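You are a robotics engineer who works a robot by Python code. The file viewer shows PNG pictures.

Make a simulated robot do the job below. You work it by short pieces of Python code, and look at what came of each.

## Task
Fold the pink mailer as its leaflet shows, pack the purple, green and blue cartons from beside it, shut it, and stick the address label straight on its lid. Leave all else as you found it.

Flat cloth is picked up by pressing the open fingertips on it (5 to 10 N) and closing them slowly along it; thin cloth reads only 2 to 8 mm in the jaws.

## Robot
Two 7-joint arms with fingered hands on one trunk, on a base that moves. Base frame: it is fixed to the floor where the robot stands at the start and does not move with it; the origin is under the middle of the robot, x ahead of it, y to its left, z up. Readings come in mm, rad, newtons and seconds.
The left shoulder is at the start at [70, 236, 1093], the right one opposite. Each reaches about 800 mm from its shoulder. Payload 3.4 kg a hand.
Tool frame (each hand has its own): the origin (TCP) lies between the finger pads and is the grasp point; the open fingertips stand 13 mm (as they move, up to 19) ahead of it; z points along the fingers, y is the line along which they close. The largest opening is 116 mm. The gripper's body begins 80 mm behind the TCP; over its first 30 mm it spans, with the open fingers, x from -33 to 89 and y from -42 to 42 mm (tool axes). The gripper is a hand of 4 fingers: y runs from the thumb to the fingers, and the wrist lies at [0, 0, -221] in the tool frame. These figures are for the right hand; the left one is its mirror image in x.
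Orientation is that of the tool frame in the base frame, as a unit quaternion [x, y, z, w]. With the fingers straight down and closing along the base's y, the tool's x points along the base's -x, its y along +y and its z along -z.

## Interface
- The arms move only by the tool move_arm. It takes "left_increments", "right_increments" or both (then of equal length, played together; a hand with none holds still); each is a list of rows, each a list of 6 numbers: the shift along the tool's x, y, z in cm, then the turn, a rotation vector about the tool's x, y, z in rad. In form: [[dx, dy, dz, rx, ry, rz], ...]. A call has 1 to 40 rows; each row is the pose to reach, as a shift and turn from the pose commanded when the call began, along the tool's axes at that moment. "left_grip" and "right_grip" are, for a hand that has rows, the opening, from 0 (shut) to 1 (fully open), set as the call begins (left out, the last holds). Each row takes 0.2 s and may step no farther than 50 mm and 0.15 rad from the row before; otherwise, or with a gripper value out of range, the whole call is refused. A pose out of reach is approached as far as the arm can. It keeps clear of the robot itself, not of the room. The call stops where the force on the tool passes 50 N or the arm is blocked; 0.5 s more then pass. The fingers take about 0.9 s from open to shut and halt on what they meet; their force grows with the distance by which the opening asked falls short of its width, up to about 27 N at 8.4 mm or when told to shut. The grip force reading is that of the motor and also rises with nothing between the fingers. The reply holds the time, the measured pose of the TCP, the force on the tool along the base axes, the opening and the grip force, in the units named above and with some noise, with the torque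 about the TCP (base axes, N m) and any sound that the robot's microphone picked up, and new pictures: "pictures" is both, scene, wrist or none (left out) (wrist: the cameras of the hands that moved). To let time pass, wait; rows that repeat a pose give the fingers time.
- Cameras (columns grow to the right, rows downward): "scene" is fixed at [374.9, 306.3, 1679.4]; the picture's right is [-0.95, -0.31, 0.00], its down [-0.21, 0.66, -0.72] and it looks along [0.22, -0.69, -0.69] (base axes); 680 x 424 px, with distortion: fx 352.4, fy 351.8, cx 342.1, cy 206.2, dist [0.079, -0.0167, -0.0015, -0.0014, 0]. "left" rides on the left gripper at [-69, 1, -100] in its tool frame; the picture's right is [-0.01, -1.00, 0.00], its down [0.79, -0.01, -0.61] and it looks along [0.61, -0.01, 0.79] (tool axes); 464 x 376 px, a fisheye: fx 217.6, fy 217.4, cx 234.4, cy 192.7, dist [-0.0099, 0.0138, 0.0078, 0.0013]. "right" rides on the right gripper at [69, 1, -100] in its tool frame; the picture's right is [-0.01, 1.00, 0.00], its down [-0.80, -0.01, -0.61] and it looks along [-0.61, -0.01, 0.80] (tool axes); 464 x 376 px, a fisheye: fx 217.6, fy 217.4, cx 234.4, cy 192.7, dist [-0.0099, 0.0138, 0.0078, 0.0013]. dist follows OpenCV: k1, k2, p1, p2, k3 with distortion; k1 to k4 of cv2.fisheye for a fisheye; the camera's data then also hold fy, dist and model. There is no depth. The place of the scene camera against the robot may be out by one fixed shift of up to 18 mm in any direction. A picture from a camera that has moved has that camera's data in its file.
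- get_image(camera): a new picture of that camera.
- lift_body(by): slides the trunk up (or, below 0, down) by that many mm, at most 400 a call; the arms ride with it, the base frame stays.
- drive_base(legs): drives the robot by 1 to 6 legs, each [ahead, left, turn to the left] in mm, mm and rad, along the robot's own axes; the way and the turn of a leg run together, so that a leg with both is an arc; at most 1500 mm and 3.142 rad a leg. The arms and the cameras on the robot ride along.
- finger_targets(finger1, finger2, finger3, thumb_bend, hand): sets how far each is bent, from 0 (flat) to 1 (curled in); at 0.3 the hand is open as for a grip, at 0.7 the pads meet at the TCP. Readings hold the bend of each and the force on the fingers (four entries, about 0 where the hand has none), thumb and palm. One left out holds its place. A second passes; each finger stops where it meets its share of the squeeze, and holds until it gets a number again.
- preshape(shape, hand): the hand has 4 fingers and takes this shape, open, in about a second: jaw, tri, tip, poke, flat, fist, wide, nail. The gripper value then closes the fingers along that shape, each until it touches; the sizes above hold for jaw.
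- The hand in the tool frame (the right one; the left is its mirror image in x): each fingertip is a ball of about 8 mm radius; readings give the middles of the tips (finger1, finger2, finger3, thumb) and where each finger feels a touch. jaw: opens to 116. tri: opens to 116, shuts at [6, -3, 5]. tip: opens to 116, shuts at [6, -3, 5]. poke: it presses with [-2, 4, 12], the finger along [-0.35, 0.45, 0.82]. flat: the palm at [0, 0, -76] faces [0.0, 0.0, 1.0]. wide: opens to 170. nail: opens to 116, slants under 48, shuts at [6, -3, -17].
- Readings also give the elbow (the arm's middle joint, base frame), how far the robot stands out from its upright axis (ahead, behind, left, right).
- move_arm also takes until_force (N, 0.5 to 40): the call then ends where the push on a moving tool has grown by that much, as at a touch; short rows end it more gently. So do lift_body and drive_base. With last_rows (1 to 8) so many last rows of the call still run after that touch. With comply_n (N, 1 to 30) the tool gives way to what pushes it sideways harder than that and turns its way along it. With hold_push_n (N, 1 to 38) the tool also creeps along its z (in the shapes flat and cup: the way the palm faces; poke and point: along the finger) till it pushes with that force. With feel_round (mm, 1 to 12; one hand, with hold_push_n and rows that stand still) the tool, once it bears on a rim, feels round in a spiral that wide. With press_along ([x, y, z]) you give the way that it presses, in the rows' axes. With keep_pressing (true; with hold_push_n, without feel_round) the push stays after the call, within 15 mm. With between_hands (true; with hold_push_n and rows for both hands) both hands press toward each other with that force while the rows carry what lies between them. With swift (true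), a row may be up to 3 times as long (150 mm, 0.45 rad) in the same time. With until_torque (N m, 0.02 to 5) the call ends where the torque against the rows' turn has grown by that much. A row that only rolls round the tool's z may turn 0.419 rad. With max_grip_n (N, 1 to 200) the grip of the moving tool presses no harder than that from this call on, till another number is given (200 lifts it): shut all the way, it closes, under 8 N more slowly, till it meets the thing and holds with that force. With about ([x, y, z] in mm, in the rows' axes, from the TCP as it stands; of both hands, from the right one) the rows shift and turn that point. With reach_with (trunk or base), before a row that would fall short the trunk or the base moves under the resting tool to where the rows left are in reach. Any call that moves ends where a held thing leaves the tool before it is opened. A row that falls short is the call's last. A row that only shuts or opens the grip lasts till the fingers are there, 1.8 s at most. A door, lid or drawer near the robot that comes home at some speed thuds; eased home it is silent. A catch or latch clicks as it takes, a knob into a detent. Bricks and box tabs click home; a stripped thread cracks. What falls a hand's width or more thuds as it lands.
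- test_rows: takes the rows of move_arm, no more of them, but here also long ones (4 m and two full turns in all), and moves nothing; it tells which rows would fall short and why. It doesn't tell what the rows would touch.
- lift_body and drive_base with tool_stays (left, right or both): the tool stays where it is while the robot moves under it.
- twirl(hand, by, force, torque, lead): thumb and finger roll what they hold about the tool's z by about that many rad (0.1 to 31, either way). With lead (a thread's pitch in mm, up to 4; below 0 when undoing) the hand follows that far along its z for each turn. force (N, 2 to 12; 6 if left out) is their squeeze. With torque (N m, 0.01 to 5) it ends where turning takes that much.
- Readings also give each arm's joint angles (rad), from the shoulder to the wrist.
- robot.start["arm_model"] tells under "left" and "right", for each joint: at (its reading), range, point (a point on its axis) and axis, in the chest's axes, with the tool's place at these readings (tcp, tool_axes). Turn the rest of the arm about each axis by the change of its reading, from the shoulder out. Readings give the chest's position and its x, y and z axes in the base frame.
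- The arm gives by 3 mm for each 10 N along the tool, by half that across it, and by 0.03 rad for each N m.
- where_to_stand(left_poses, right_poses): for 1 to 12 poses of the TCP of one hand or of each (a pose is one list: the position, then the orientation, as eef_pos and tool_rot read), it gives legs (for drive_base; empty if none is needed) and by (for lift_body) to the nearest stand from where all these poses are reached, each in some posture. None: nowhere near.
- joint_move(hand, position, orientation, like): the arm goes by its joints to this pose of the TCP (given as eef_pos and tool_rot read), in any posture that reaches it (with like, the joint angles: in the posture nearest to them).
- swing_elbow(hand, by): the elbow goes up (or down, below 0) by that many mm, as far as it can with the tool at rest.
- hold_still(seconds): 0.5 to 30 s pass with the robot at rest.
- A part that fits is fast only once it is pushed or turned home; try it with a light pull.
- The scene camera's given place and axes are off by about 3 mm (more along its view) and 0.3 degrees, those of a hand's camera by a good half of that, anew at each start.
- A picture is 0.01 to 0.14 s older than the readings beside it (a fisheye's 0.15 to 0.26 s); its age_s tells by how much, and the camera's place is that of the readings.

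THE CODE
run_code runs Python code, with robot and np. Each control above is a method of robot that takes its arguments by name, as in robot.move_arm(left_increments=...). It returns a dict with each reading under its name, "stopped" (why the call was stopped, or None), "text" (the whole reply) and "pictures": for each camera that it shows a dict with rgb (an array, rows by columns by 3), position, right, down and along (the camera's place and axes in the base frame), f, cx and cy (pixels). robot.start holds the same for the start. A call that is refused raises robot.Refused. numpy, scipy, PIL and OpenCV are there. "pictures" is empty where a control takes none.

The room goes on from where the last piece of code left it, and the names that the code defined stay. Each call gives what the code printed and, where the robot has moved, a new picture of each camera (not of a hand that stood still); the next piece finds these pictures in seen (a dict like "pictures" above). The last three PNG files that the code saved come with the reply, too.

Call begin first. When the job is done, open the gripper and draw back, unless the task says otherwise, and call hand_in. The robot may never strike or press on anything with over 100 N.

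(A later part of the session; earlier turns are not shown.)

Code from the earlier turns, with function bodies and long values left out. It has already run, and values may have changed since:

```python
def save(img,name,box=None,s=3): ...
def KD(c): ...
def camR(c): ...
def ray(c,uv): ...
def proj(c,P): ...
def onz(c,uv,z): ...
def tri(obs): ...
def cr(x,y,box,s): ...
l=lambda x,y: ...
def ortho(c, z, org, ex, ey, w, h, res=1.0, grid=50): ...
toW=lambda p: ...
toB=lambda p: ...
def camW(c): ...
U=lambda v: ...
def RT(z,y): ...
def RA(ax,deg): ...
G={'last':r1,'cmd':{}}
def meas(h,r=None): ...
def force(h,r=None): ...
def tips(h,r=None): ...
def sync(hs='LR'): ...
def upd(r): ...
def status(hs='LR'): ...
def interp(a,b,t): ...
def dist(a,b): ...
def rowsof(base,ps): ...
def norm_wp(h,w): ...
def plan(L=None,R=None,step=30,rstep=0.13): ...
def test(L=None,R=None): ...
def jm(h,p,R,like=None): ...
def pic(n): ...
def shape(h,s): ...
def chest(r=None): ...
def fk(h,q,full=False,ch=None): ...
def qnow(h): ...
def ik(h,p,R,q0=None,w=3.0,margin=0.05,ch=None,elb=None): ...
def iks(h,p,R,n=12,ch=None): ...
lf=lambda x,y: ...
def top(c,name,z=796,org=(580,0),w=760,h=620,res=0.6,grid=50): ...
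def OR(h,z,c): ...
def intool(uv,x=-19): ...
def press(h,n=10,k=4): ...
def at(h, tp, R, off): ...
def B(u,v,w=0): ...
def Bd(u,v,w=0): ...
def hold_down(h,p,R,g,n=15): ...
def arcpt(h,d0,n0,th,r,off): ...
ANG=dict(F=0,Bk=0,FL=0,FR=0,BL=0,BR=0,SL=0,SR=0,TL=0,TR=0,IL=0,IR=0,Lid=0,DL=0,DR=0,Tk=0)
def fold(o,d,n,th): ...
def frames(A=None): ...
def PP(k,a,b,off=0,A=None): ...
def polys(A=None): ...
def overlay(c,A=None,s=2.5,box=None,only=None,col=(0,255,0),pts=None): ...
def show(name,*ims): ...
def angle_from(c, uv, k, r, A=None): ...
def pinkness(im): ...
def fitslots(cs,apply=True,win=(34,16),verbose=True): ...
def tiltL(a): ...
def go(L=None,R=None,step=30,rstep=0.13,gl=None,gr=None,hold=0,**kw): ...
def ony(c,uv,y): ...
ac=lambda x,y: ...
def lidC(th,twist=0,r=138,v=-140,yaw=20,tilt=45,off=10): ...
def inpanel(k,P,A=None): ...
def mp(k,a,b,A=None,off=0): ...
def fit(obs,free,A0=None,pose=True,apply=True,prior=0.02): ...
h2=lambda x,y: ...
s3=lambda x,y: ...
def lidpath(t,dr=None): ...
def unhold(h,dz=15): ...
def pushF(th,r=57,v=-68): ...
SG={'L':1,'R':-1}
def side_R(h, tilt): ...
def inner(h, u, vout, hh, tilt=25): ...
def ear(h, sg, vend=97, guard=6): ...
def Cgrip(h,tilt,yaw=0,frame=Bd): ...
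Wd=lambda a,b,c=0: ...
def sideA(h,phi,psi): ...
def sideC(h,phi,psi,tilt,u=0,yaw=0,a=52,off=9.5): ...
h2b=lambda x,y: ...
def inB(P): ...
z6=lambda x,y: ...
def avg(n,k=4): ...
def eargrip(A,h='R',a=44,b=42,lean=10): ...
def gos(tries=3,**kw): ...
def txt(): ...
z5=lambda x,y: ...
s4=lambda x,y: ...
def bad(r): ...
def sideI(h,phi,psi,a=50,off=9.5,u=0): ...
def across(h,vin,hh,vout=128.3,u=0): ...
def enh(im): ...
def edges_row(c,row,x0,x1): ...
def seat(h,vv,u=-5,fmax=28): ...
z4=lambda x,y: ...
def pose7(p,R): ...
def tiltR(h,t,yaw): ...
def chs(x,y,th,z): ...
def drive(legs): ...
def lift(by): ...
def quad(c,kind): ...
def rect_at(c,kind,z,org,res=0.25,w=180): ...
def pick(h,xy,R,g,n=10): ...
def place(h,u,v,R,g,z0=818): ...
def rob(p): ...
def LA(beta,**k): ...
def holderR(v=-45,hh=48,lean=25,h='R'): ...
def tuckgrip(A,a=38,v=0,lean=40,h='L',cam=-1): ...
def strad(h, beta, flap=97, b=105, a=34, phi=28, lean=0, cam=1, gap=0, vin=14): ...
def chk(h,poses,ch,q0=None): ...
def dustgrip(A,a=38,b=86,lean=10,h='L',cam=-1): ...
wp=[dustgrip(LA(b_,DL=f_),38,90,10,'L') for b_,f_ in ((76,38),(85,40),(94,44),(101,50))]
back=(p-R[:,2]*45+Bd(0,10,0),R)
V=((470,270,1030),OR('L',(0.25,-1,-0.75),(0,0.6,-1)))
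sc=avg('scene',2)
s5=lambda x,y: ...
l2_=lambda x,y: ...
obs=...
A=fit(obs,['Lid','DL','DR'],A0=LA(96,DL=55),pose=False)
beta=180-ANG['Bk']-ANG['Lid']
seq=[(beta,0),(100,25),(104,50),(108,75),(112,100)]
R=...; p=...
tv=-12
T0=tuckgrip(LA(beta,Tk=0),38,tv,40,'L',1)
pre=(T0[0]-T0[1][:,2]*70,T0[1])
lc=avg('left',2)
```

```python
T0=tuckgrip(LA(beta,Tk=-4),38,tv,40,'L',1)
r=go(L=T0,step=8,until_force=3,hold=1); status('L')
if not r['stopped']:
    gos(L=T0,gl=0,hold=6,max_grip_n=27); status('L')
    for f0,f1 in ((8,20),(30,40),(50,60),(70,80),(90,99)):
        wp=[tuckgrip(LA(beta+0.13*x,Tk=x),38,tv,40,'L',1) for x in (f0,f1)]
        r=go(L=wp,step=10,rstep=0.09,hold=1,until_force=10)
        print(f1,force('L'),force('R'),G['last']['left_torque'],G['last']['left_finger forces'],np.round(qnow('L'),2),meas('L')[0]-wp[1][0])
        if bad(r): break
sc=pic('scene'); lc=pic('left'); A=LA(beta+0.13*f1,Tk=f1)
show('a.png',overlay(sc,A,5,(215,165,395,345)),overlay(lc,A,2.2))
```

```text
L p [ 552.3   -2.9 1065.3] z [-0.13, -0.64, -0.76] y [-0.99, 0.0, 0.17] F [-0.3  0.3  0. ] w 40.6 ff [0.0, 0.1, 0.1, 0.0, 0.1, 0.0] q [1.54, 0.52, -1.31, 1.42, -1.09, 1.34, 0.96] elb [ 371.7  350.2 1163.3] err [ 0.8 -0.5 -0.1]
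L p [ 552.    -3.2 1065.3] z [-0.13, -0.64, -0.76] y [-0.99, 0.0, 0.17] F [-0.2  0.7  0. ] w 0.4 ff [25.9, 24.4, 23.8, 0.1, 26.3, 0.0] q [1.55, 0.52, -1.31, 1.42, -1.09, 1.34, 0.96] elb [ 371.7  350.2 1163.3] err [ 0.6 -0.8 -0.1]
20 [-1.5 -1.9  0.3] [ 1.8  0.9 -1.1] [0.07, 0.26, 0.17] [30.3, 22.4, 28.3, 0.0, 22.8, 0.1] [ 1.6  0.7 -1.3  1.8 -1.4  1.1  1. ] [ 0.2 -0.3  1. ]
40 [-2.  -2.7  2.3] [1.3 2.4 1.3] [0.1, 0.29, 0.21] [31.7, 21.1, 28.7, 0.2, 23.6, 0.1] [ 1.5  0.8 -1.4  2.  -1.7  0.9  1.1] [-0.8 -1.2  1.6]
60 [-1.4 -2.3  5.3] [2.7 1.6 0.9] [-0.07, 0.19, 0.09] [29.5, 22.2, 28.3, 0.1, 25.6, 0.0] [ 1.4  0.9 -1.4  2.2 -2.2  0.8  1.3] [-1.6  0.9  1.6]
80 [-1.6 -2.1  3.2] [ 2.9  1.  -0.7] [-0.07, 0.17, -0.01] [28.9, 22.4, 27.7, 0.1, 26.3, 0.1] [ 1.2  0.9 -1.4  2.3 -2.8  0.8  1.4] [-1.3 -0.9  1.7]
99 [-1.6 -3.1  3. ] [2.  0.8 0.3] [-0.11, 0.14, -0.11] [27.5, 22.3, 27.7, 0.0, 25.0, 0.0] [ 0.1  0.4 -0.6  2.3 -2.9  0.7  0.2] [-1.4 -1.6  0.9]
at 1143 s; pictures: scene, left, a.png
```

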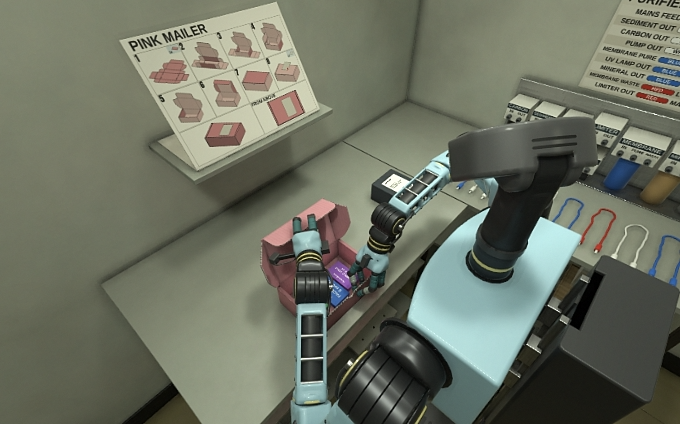

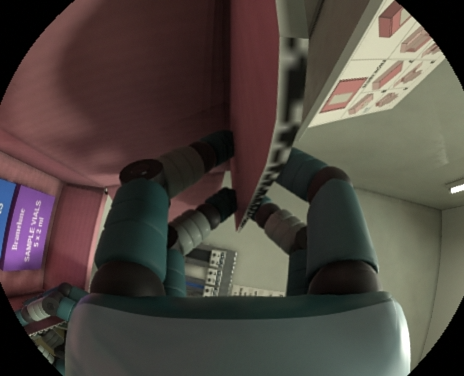

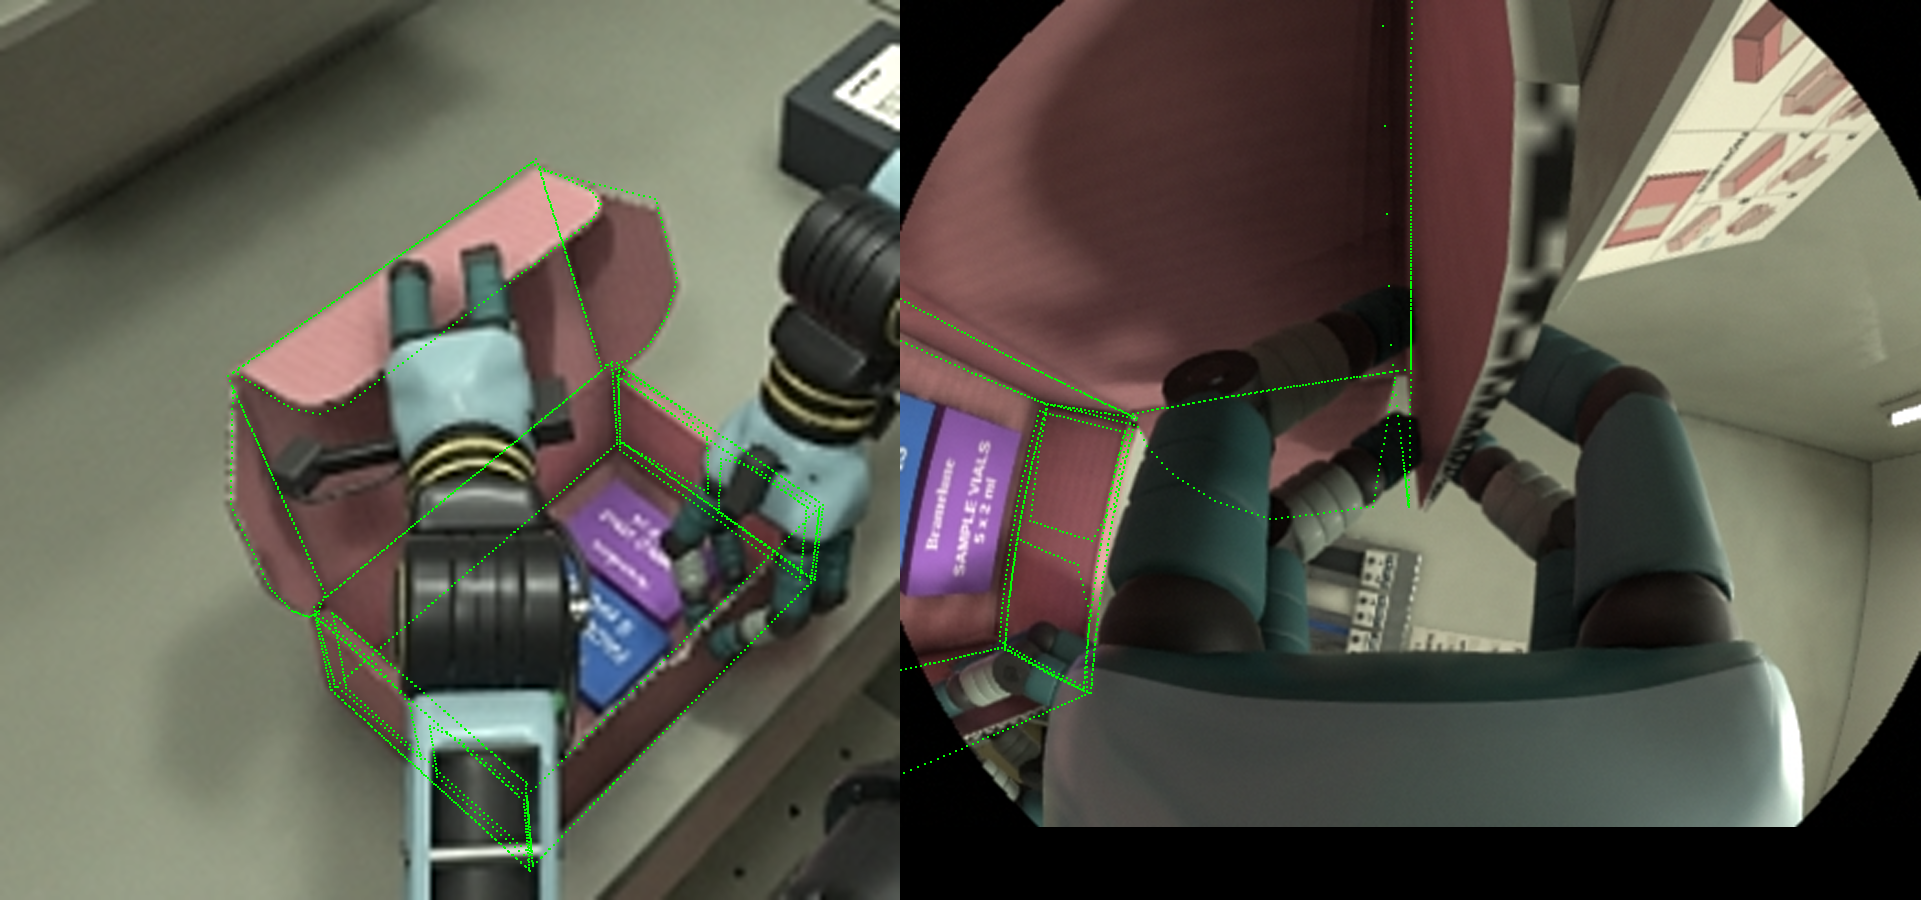

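```python
wp=[tuckgrip(LA(b_,Tk=f_),38,tv,40,'L',1) for b_,f_ in ((107,88),(105,76),(102,64))]
r=go(L=wp,step=10,rstep=0.09,hold=2); print(force('L'),G['last']['left_torque'],np.round(qnow('L'),2))
gos(L=G['cmd']['L'],gl=0.45,hold=4)
p,R=G['cmd']['L']
back=(p-R[:,2]*55+Bd(0,12,0),R)
test(L=[back,((490,160,1130),OR('L',(0.3,-0.8,-0.7),(0,1,-0.5))),V])
gos(L=back,step=10)
gos(L=[((490,160,1130),OR('L',(0.3,-0.8,-0.7),(0,1,-0.5))),V],step=20,hold=2); status()
sc=avg('scene',2); lc=avg('left',2); A=LA(97,Tk=60)
show('a.png',overlay(sc,A,5,(215,165,395,345)),overlay(lc,A,4,(110,20,330,240)))
```

```text
[-0.3  0.4 -0.9] [-0.06, 0.07, -0.03] [ 0.4  0.2 -0.5  2.3 -2.6  1.4  0.5]
every row is in reach
left fingertips at the last pose, as now bent (base frame): [[678.0, 22.0, 1009.0], [670.0, 1.0, 1039.0], [735.0, -16.0, 1046.0], [744.0, 5.0, 1015.0]]
L p [ 468.1  271.4 1028.6] z [0.2, -0.78, -0.59] y [-0.98, -0.18, -0.1] F [ 0.2 -0.2 -0.3] w 52.3 ff [0.1, 0.2, 0.1, 0.0, 0.1, 0.1] q [0.14, 0.79, 0.34, 1.98, -1.36, 1.73, 0.59] elb [170.4 440.9 988.2] err [-1.9  1.4 -1.4]
R p [370.5 -38.3 850.9] z [-0.0, 0.42, -0.91] y [-1.0, -0.0, 0.0] F [-0.6 -0.5  0.2] w 0.0 ff [14.2, 12.3, 13.3, 0.0, 13.0, 0.0] q [1.39, 0.87, -1.83, 2.29, -1.88, 0.92, 1.46] elb [ 315.  -420.3 1126.5] err [-2.  -0.3  1.6]
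at 1152 s; pictures: scene, left, a.png
```

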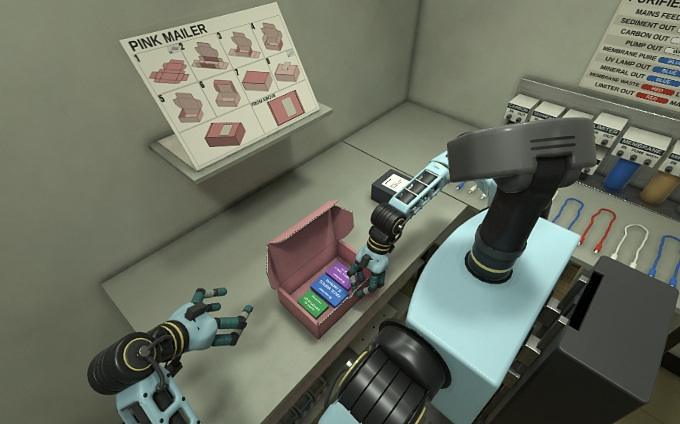

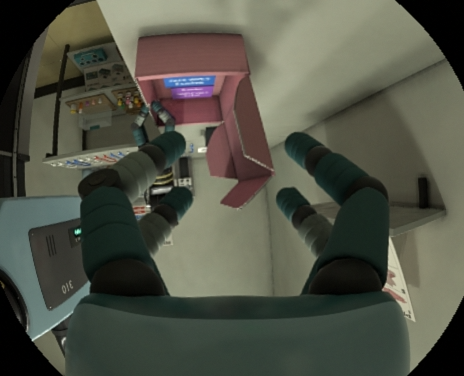

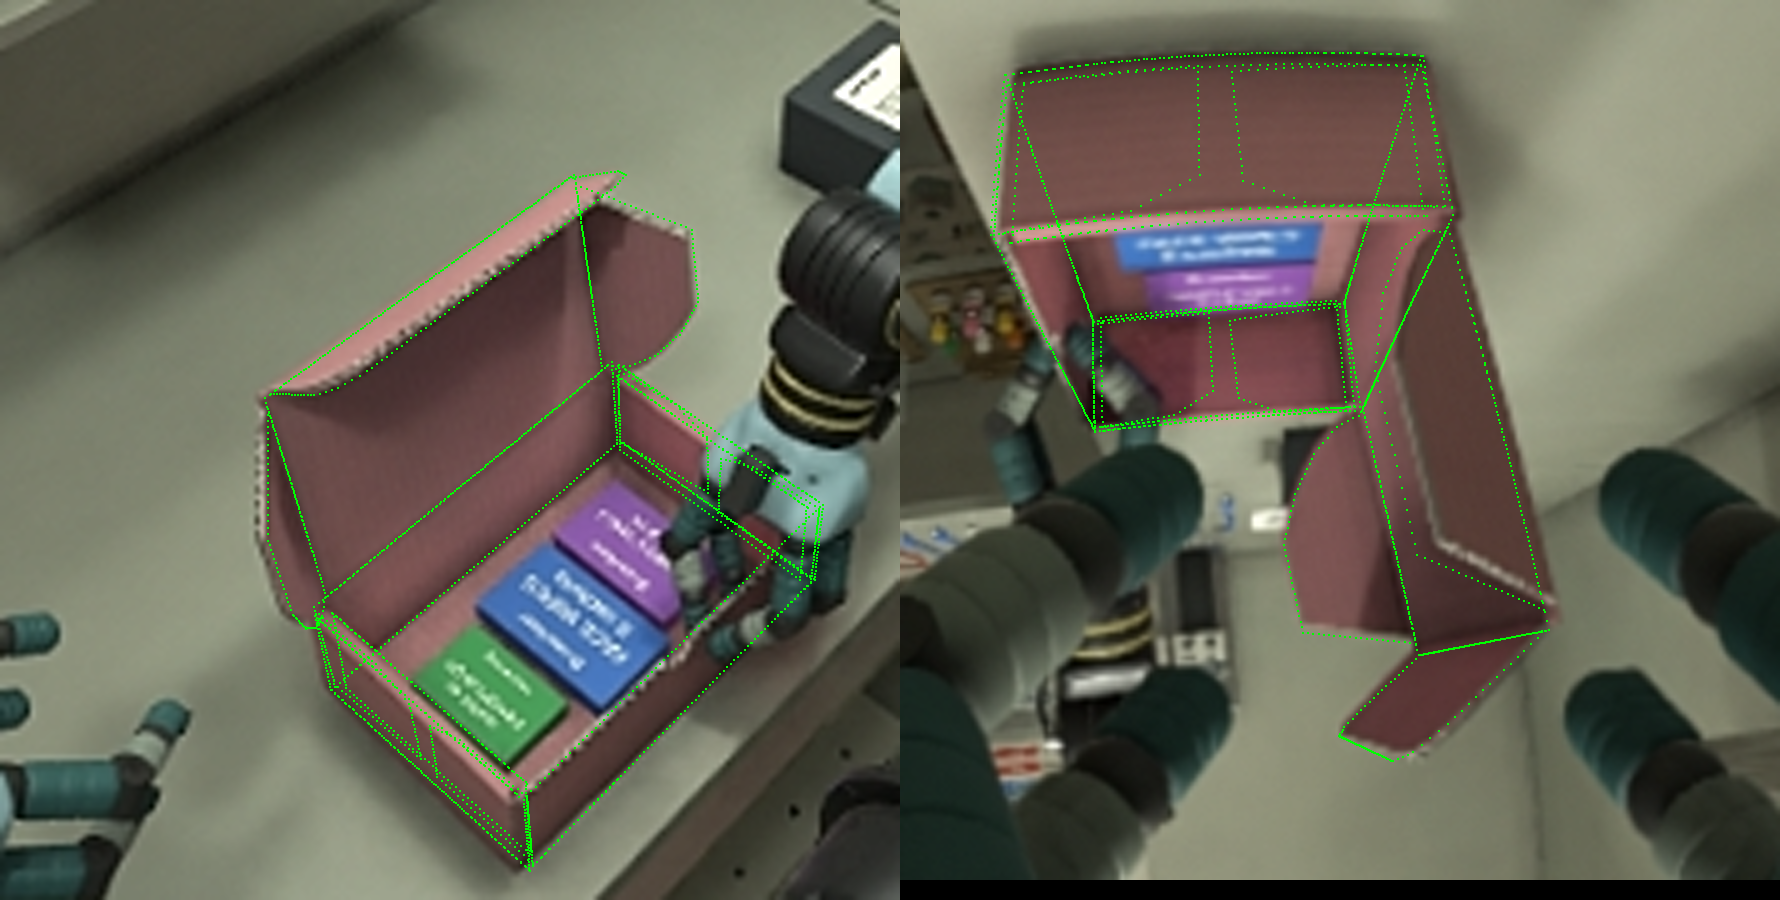

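```python
ANG.update(Tk=58,DL=46,DR=66,Lid=180-87-97)
def SP(h,beta,out=0,gap=0,b=108,flap=97):
    (p,R),g=strad(h,beta,flap=flap,b=b,a=32,cam=-1,gap=0,vin=16)
    nl=frames(LA(beta))['Lid'][2]
    return (p+Bd(0,SG[h]*out)-nl*gap,R)
gS=strad('L',97,flap=97,b=108,a=32,cam=-1,vin=16)[1]; print(gS)
test(L=[SP('L',97,110,3),SP('L',97,60,3),SP('L',97,0,3),SP('L',65),SP('L',31)])
r=gos(L=[SP('L',97,120,3),SP('L',97,62,3)],gl=gS,step=15,hold=2); status()
lc=avg('left',2); show('a.png',overlay(lc,None,3.5,(0,0,464,300)))
print([np.round(inpanel('Lid',t),1) for t in tips('L')] if 'inpanel' in globals() else '')
```

```text
0.26965640822285575
left hand would fall short: row 1 (row 1: joint 6 at its end (1 is at the shoulder); short by 9.0 mm and 0.087 rad; another posture of the arm reaches the last pose; with reach_with the robot looks for a place from which the rows are in reach)
left fingertips at the last pose, as now bent (base frame): [[613.0, -110.0, 885.0], [583.0, -97.0, 905.0], [599.0, -138.0, 957.0], [629.0, -151.0, 937.0]]
   !! left hand out of reach, approached as far as the arm can: row 8 (row 8: joint 6 at its end (1 is at the shoulder); short by 9.0 mm and 0.105 rad)
   off L 63.3 0.101
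L p [527.6 238.2 989.4] z [-0.39, -0.92, -0.02] y [-0.92, 0.38, 0.11] F [0.2 0.3 0.3] w 30.5 ff [0.1, 0.2, 0.1, 0.0, 0.1, 0.0] q [1.03, 0.71, -1.05, 0.73, -0.5, 2.0, -0.13] elb [ 315.6  400.9 1066.7] err [0. 0. 0.]
R p [370.6 -38.3 850.9] z [-0.0, 0.42, -0.91] y [-1.0, -0.0, 0.0] F [ 0.1 -0.9  0.6] w 0.0 ff [14.1, 12.3, 13.2, 0.0, 13.2, 0.0] q [1.39, 0.87, -1.83, 2.3, -1.88, 0.92, 1.46] elb [ 317.  -421.8 1126.9] err [-1.9 -0.3  1.6]
[array([[ 93. , 238.2,  38. ]]), array([[131.4, 234.8,  40.6]]), array([[131.8, 216.7,  -3.6]]), array([[ 93.3, 219.2,  -5. ]])]
at 1154 s; pictures: scene, left, a.png
```

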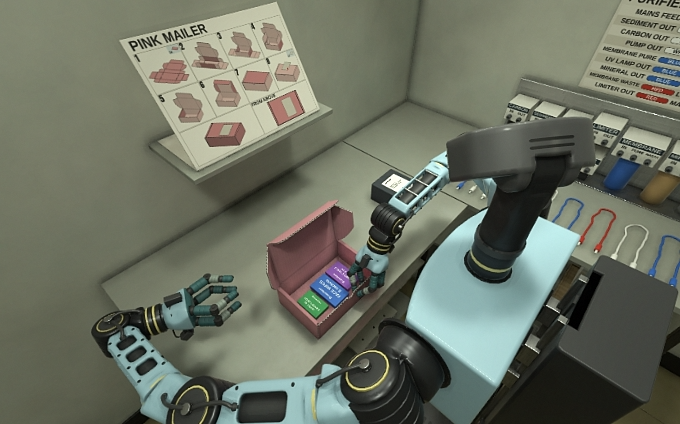

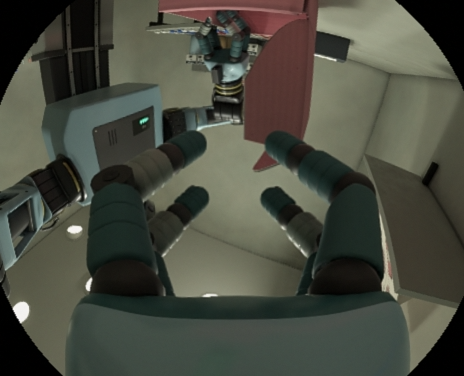

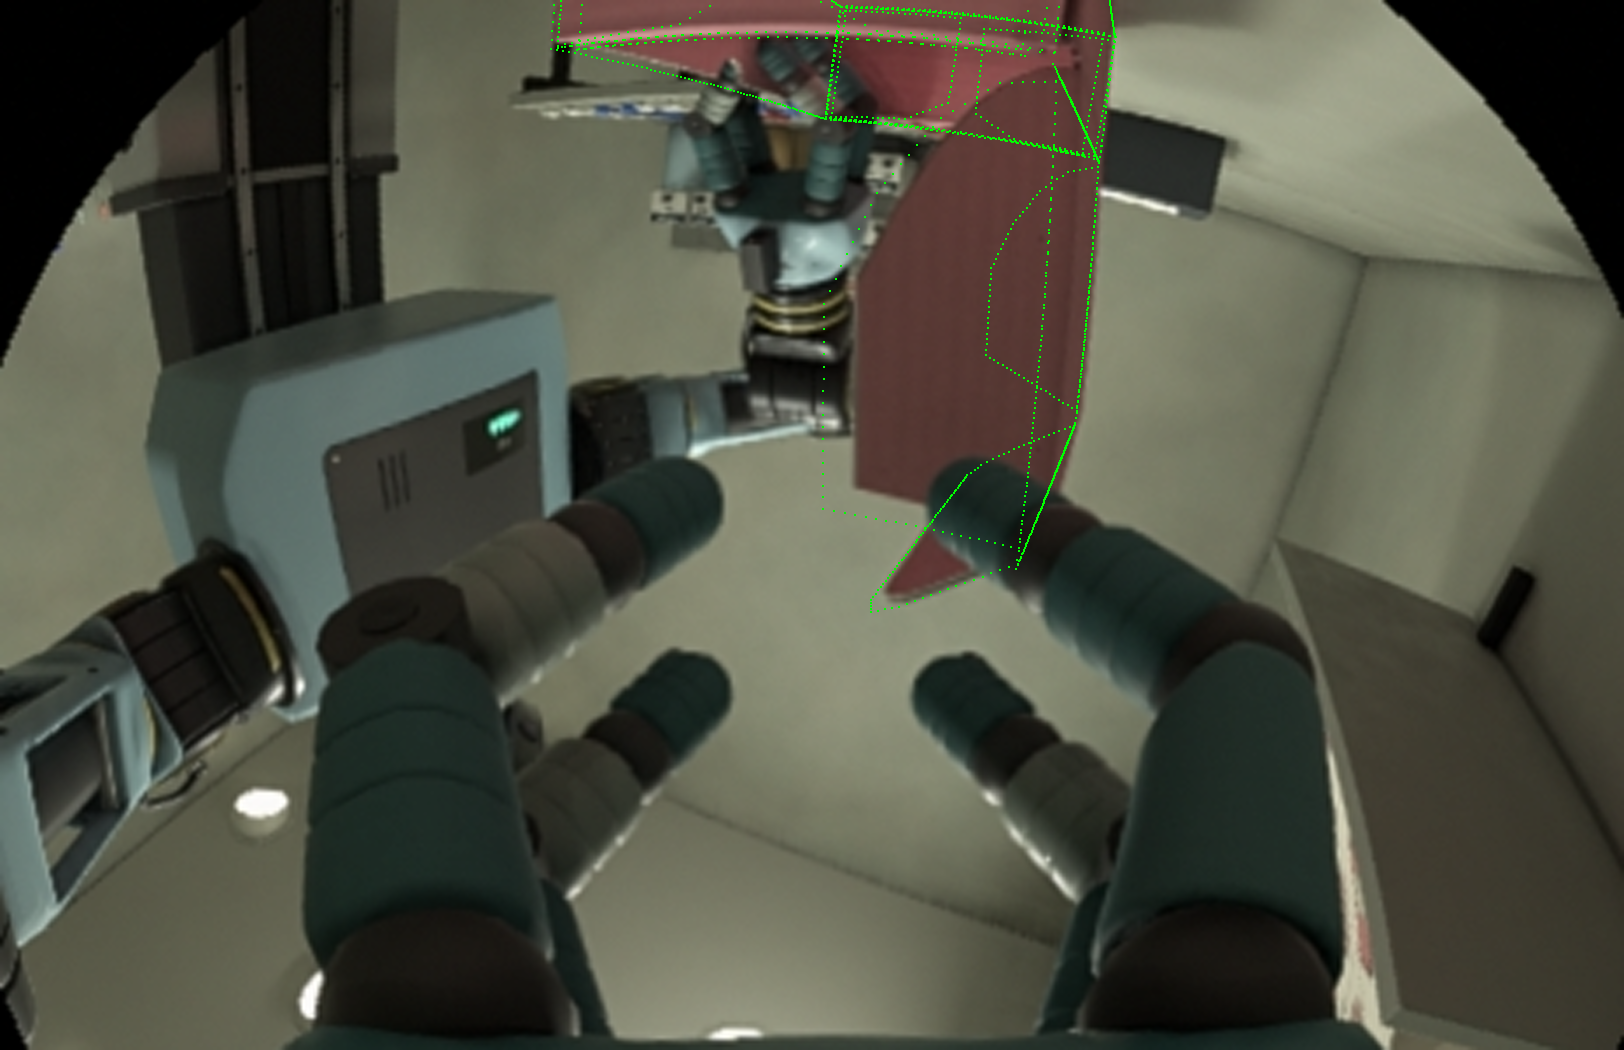

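```python
ANG['Lid']=180-87-98
r=go(L=SP('L',98,60,6),step=12,hold=1,until_force=3); print(force('L'))
for out,gap in ((40,6),(25,5),(12,4),(5,3),(0,2)):
    r=go(L=SP('L',98,out,gap),step=4,hold=1,until_force=5)
    print(out,force('L'),force('R'),G['last']['left_finger forces'],np.round([inpanel('Lid',t)[0] for t in tips('L')],1).tolist())
    if bad(r): break
sc=avg('scene',2); lc=avg('left',2); A=LA(98,DL=97)
show('a.png',overlay(sc,A,5,(215,165,395,345)),overlay(lc,A,2.2))
```

```text
[-0.8 -0.5 -0.4]
40 [-0.3  0.2  0.5] [ 0.5 -0.6  0. ] [0.0, 0.0, 0.0, 0.0, 0.0, 0.0] [[87.5, 152.2, 25.9], [126.1, 151.3, 27.4], [126.2, 130.1, -15.4], [87.6, 130.3, -15.6]]
25 [-0.3  0.6  0.1] [-0.8  0.7  0.5] [0.6, 0.0, 0.0, 0.0, 0.1, 0.0] [[87.7, 137.8, 27.9], [126.3, 136.9, 29.4], [126.4, 115.7, -13.4], [87.8, 115.9, -13.7]]
12 [-0.2  1.2 -0.6] [-0.2 -1.7  0.3] [1.3, 0.0, 0.0, 0.0, 0.0, 0.0] [[87.7, 125.2, 29.3], [125.9, 124.0, 29.8], [126.0, 102.6, -12.9], [87.4, 102.9, -13.1]]
5 [0.9 1.4 1.5] [ 0.1 -1.3 -0.4] [1.5, 0.1, 0.0, 0.0, 0.4, 0.0] [[89.2, 116.5, 30.7], [127.3, 116.5, 31.0], [127.3, 95.0, -11.8], [89.2, 94.8, -11.8]]
0 [-0.   2.2  0.8] [ 1.  -1.7  1.2] [1.8, 0.1, 0.1, 0.1, 0.6, 0.0] [[90.0, 110.4, 31.1], [128.1, 110.4, 31.4], [128.1, 88.9, -11.3], [89.5, 89.0, -12.4]]
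at 1165 s; pictures: scene, left, a.png
```

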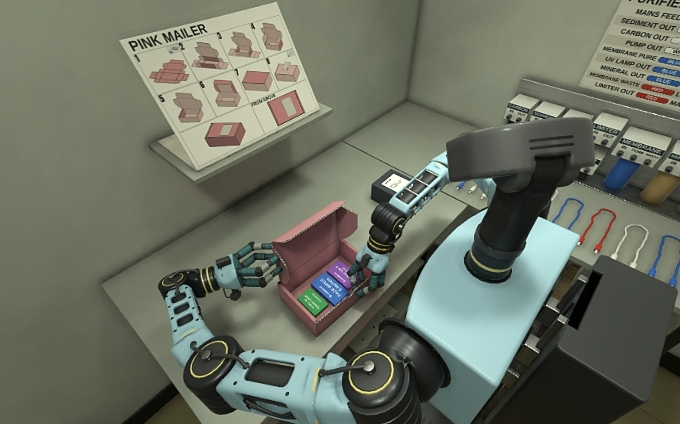

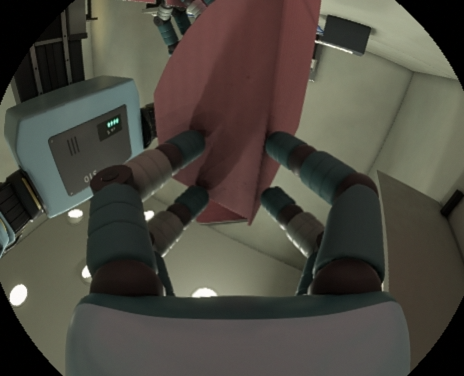

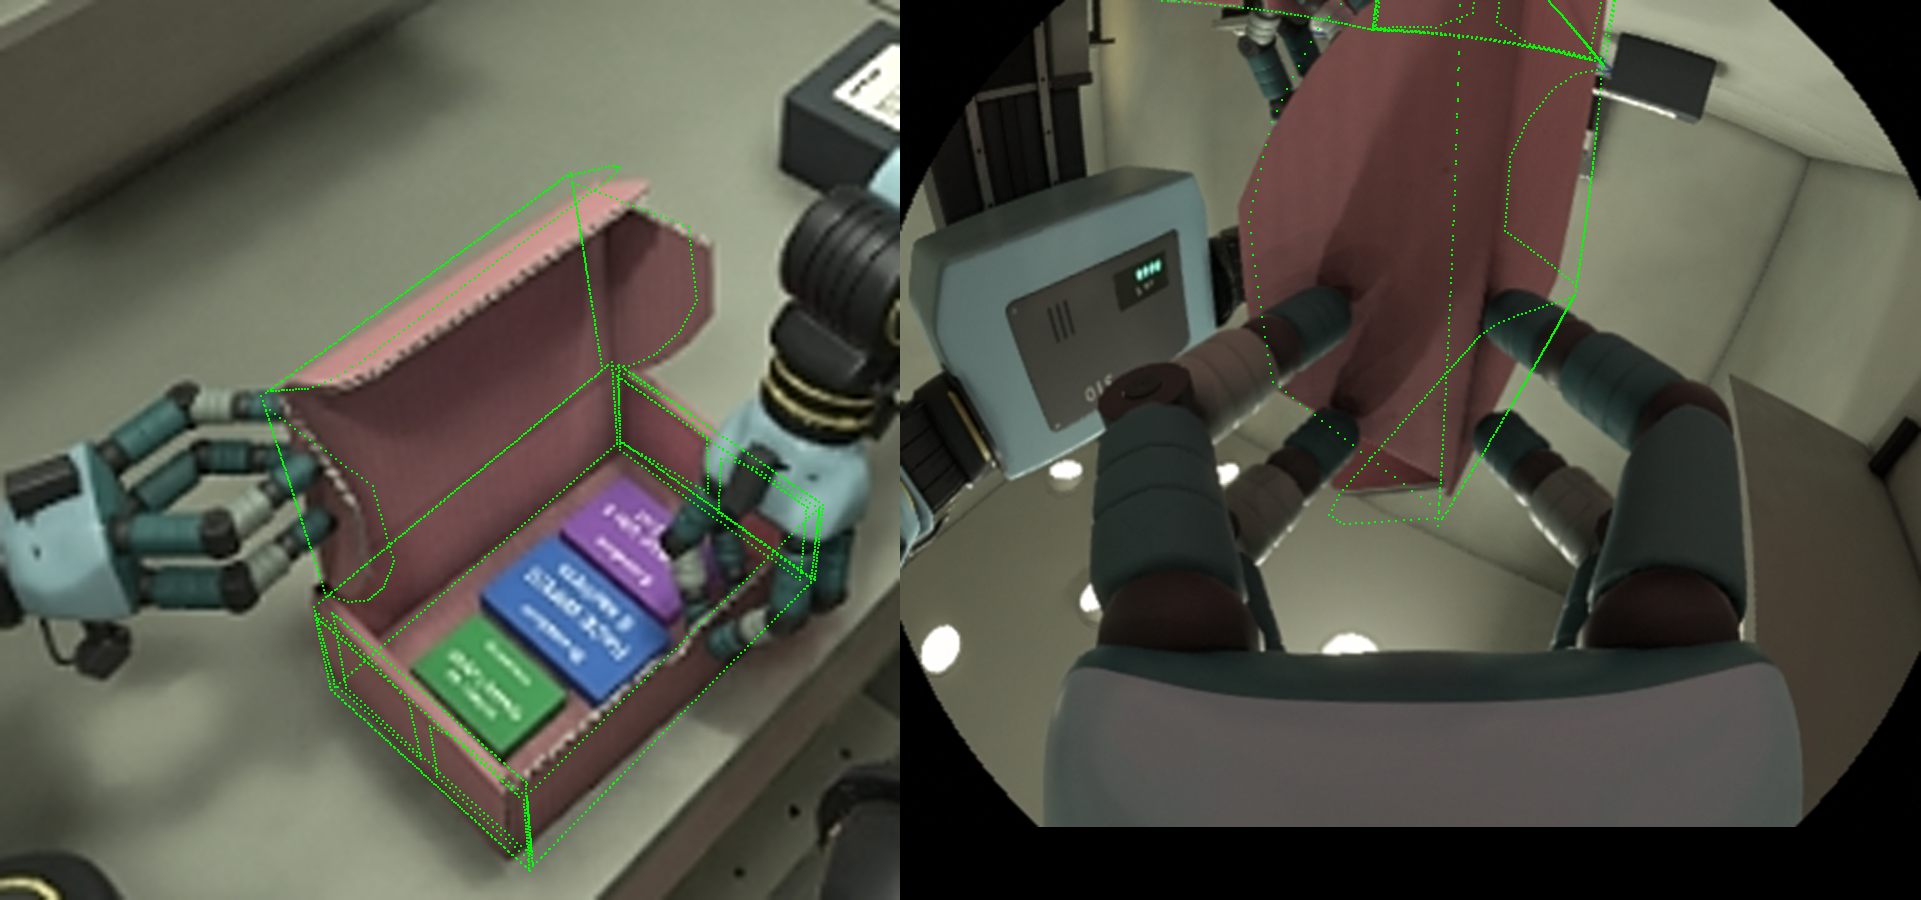

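```python
r=gos(L=[SP('L',98,15,4),SP('L',98,58,6)],step=5,hold=2)
sync('R'); p,R=G['cmd']['R']
gos(R=(p,R),gr=0.35,hold=5)
gos(R=(p-R[:,2]*70,R),step=10)
VR=((470,-250,1020),OR('R',(0.25,1,-0.75),(0,-0.6,-1)))
wp=[((390,-170,990),OR('R',(0,0.7,-1),(0,-1,0))),VR]
test(R=wp+[SP('R',98,62,5),SP('R',98,0,0),SP('R',65),SP('R',31)])
gos(R=wp,gr=gS,step=20,hold=2); status()
sc=avg('scene',2); lc=avg('left',2); rc=avg('right',2)
show('a.png',overlay(sc,None,5,(215,165,395,345)),overlay(rc,None,4,(130,20,350,240)))
show('b.png',overlay(lc,None,3,(0,0,464,300)))
```

```text
every row is in reach
right fingertips at the last pose, as now bent (base frame): [[520.0, -323.0, 890.0], [490.0, -309.0, 909.0], [523.0, -298.0, 953.0], [553.0, -310.0, 934.0]]
L p [541.5 169.3 983.4] z [-0.45, -0.89, 0.06] y [-0.88, 0.45, 0.13] F [ 0.4 -0.  -0.6] w 30.0 ff [0.0, 0.1, 0.0, 0.0, 0.0, 0.0] q [1.18, 0.52, -1.46, 0.57, -0.2, 1.98, -0.22] elb [ 349.8  353.  1074.5] err [ 0.9 -2.4  0.2]
R p [ 467.8 -249.5 1020.1] z [0.19, 0.78, -0.59] y [-0.98, 0.16, -0.11] F [ 0.3 -0.6  0.2] w 31.2 ff [0.0, 0.0, 0.0, 0.0, 0.0, 0.0] q [1.51, 1.65, -1.56, 2.02, -0.73, 1.05, 0.22] elb [ 130.7 -504.5 1167.3] err [-2.2  0.5  0.1]
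at 1176 s; pictures: scene, right, left, a.png, b.png
```

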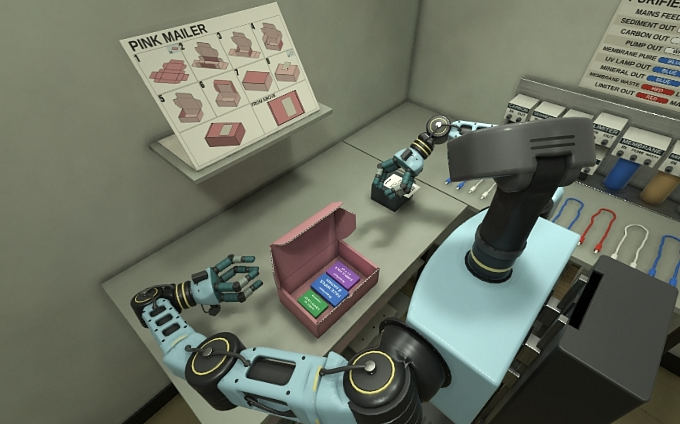

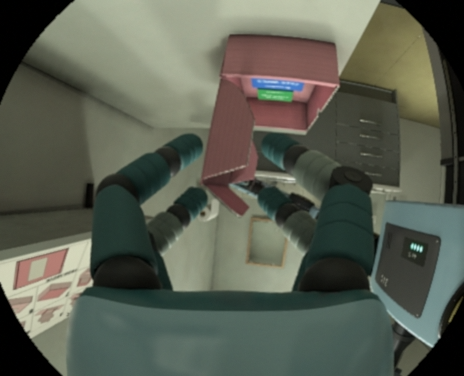

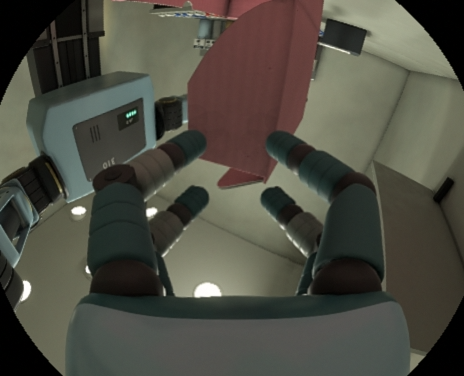

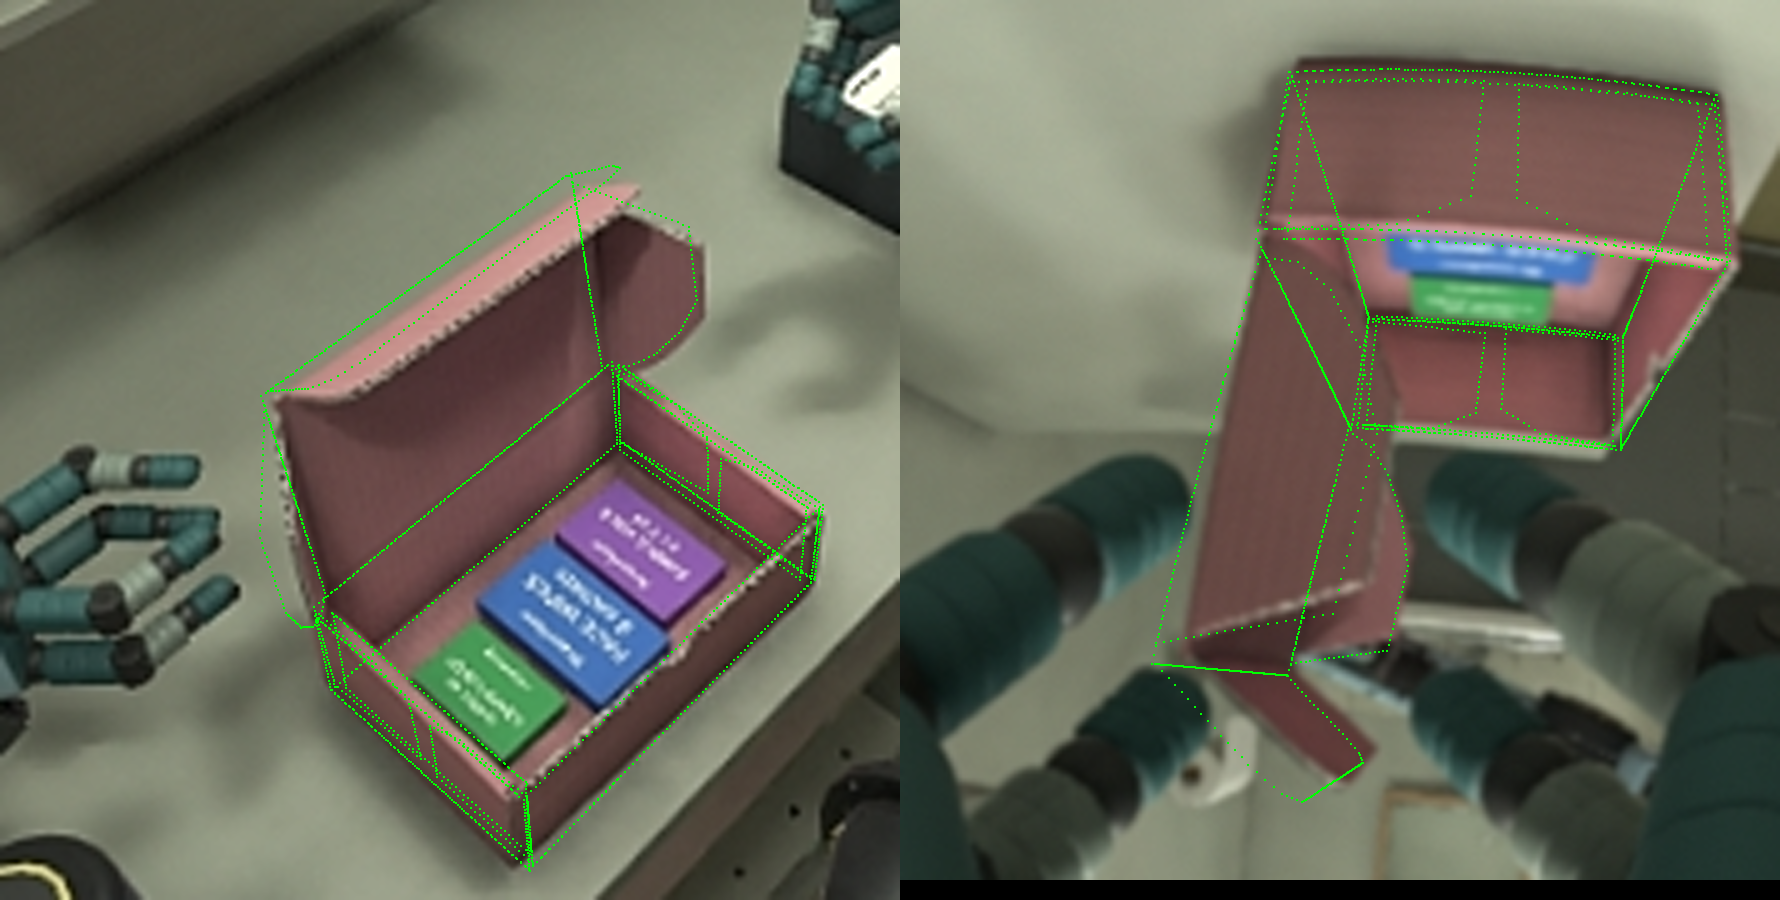

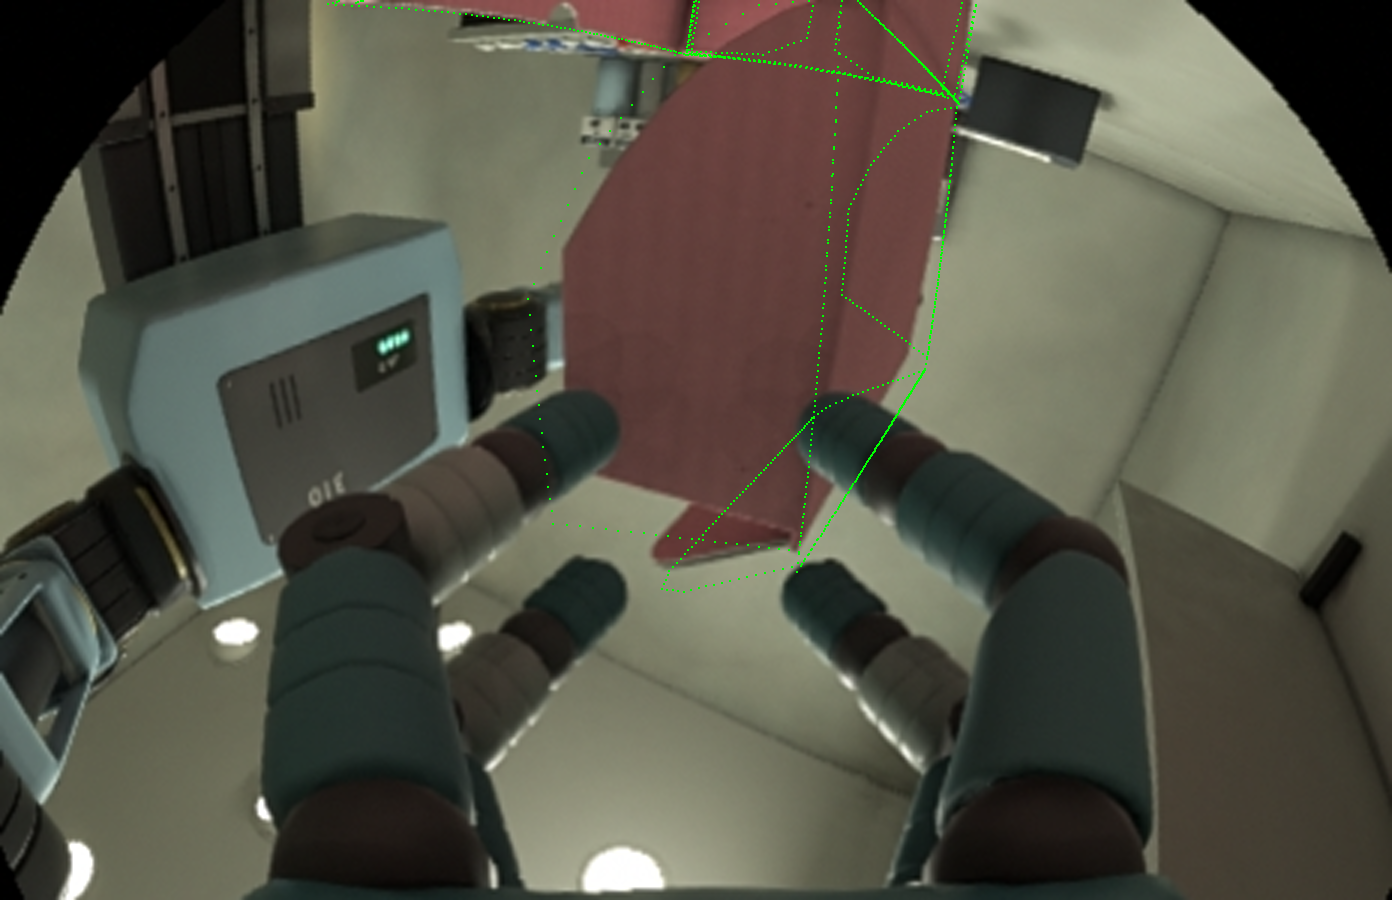

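```python
r4=lambda x,y:cr(x-900,y,(130,20),4); l3=lambda x,y:cr(x,y,(0,0),3)
obs=[(sc,s5(516,868),('SL',0,-78,-1.2)),(sc,s5(822,510),('SR',73,-78,-1.2)),(sc,s5(704,248),('DR',65.5,122)),(sc,s5(706,315),('DR',65.5,68)),(sc,s5(277,398),('Tk',0,104)),
(rc,r4(1297,60),('SR',0,78,-1.2)),(rc,r4(1718,95),('SR',0,-78,-1.2)),(rc,r4(1738,262),('SR',73,-78,-1.2)),(rc,r4(1262,213),('SR',73,78,-1.2)),(rc,r4(1605,456),('SL',73,-78)),(rc,r4(1187,625),('DR',0,143)),(rc,r4(1372,578),('DR',65.5,122)),(rc,r4(1388,645),('DL',65.5,122)),
(lc,l3(563,248),('DL',65.5,68)),(lc,l3(797,530),('DL',0,143))]
A=fit(obs,['Lid','DL','DR']); print(180-87-ANG['Lid'])
show('a.png',overlay(sc,None,5,(215,165,395,345)),overlay(rc,None,4,(130,20,350,240)))
show('b.png',overlay(lc,None,3,(0,0,464,300)))
```

```text
{'Lid': -0.0, 'DL': 49.6, 'DR': 66.9} [452.1   4.7 801.3] -2.61 res [2.1 1.7 3.  2.1 3.8 3.  0.7 1.6 2.8 3.7 7.6 7.  1.8 6.3 2.6]
93.00496838096147
at 1176 s; pictures: a.png, b.png
```

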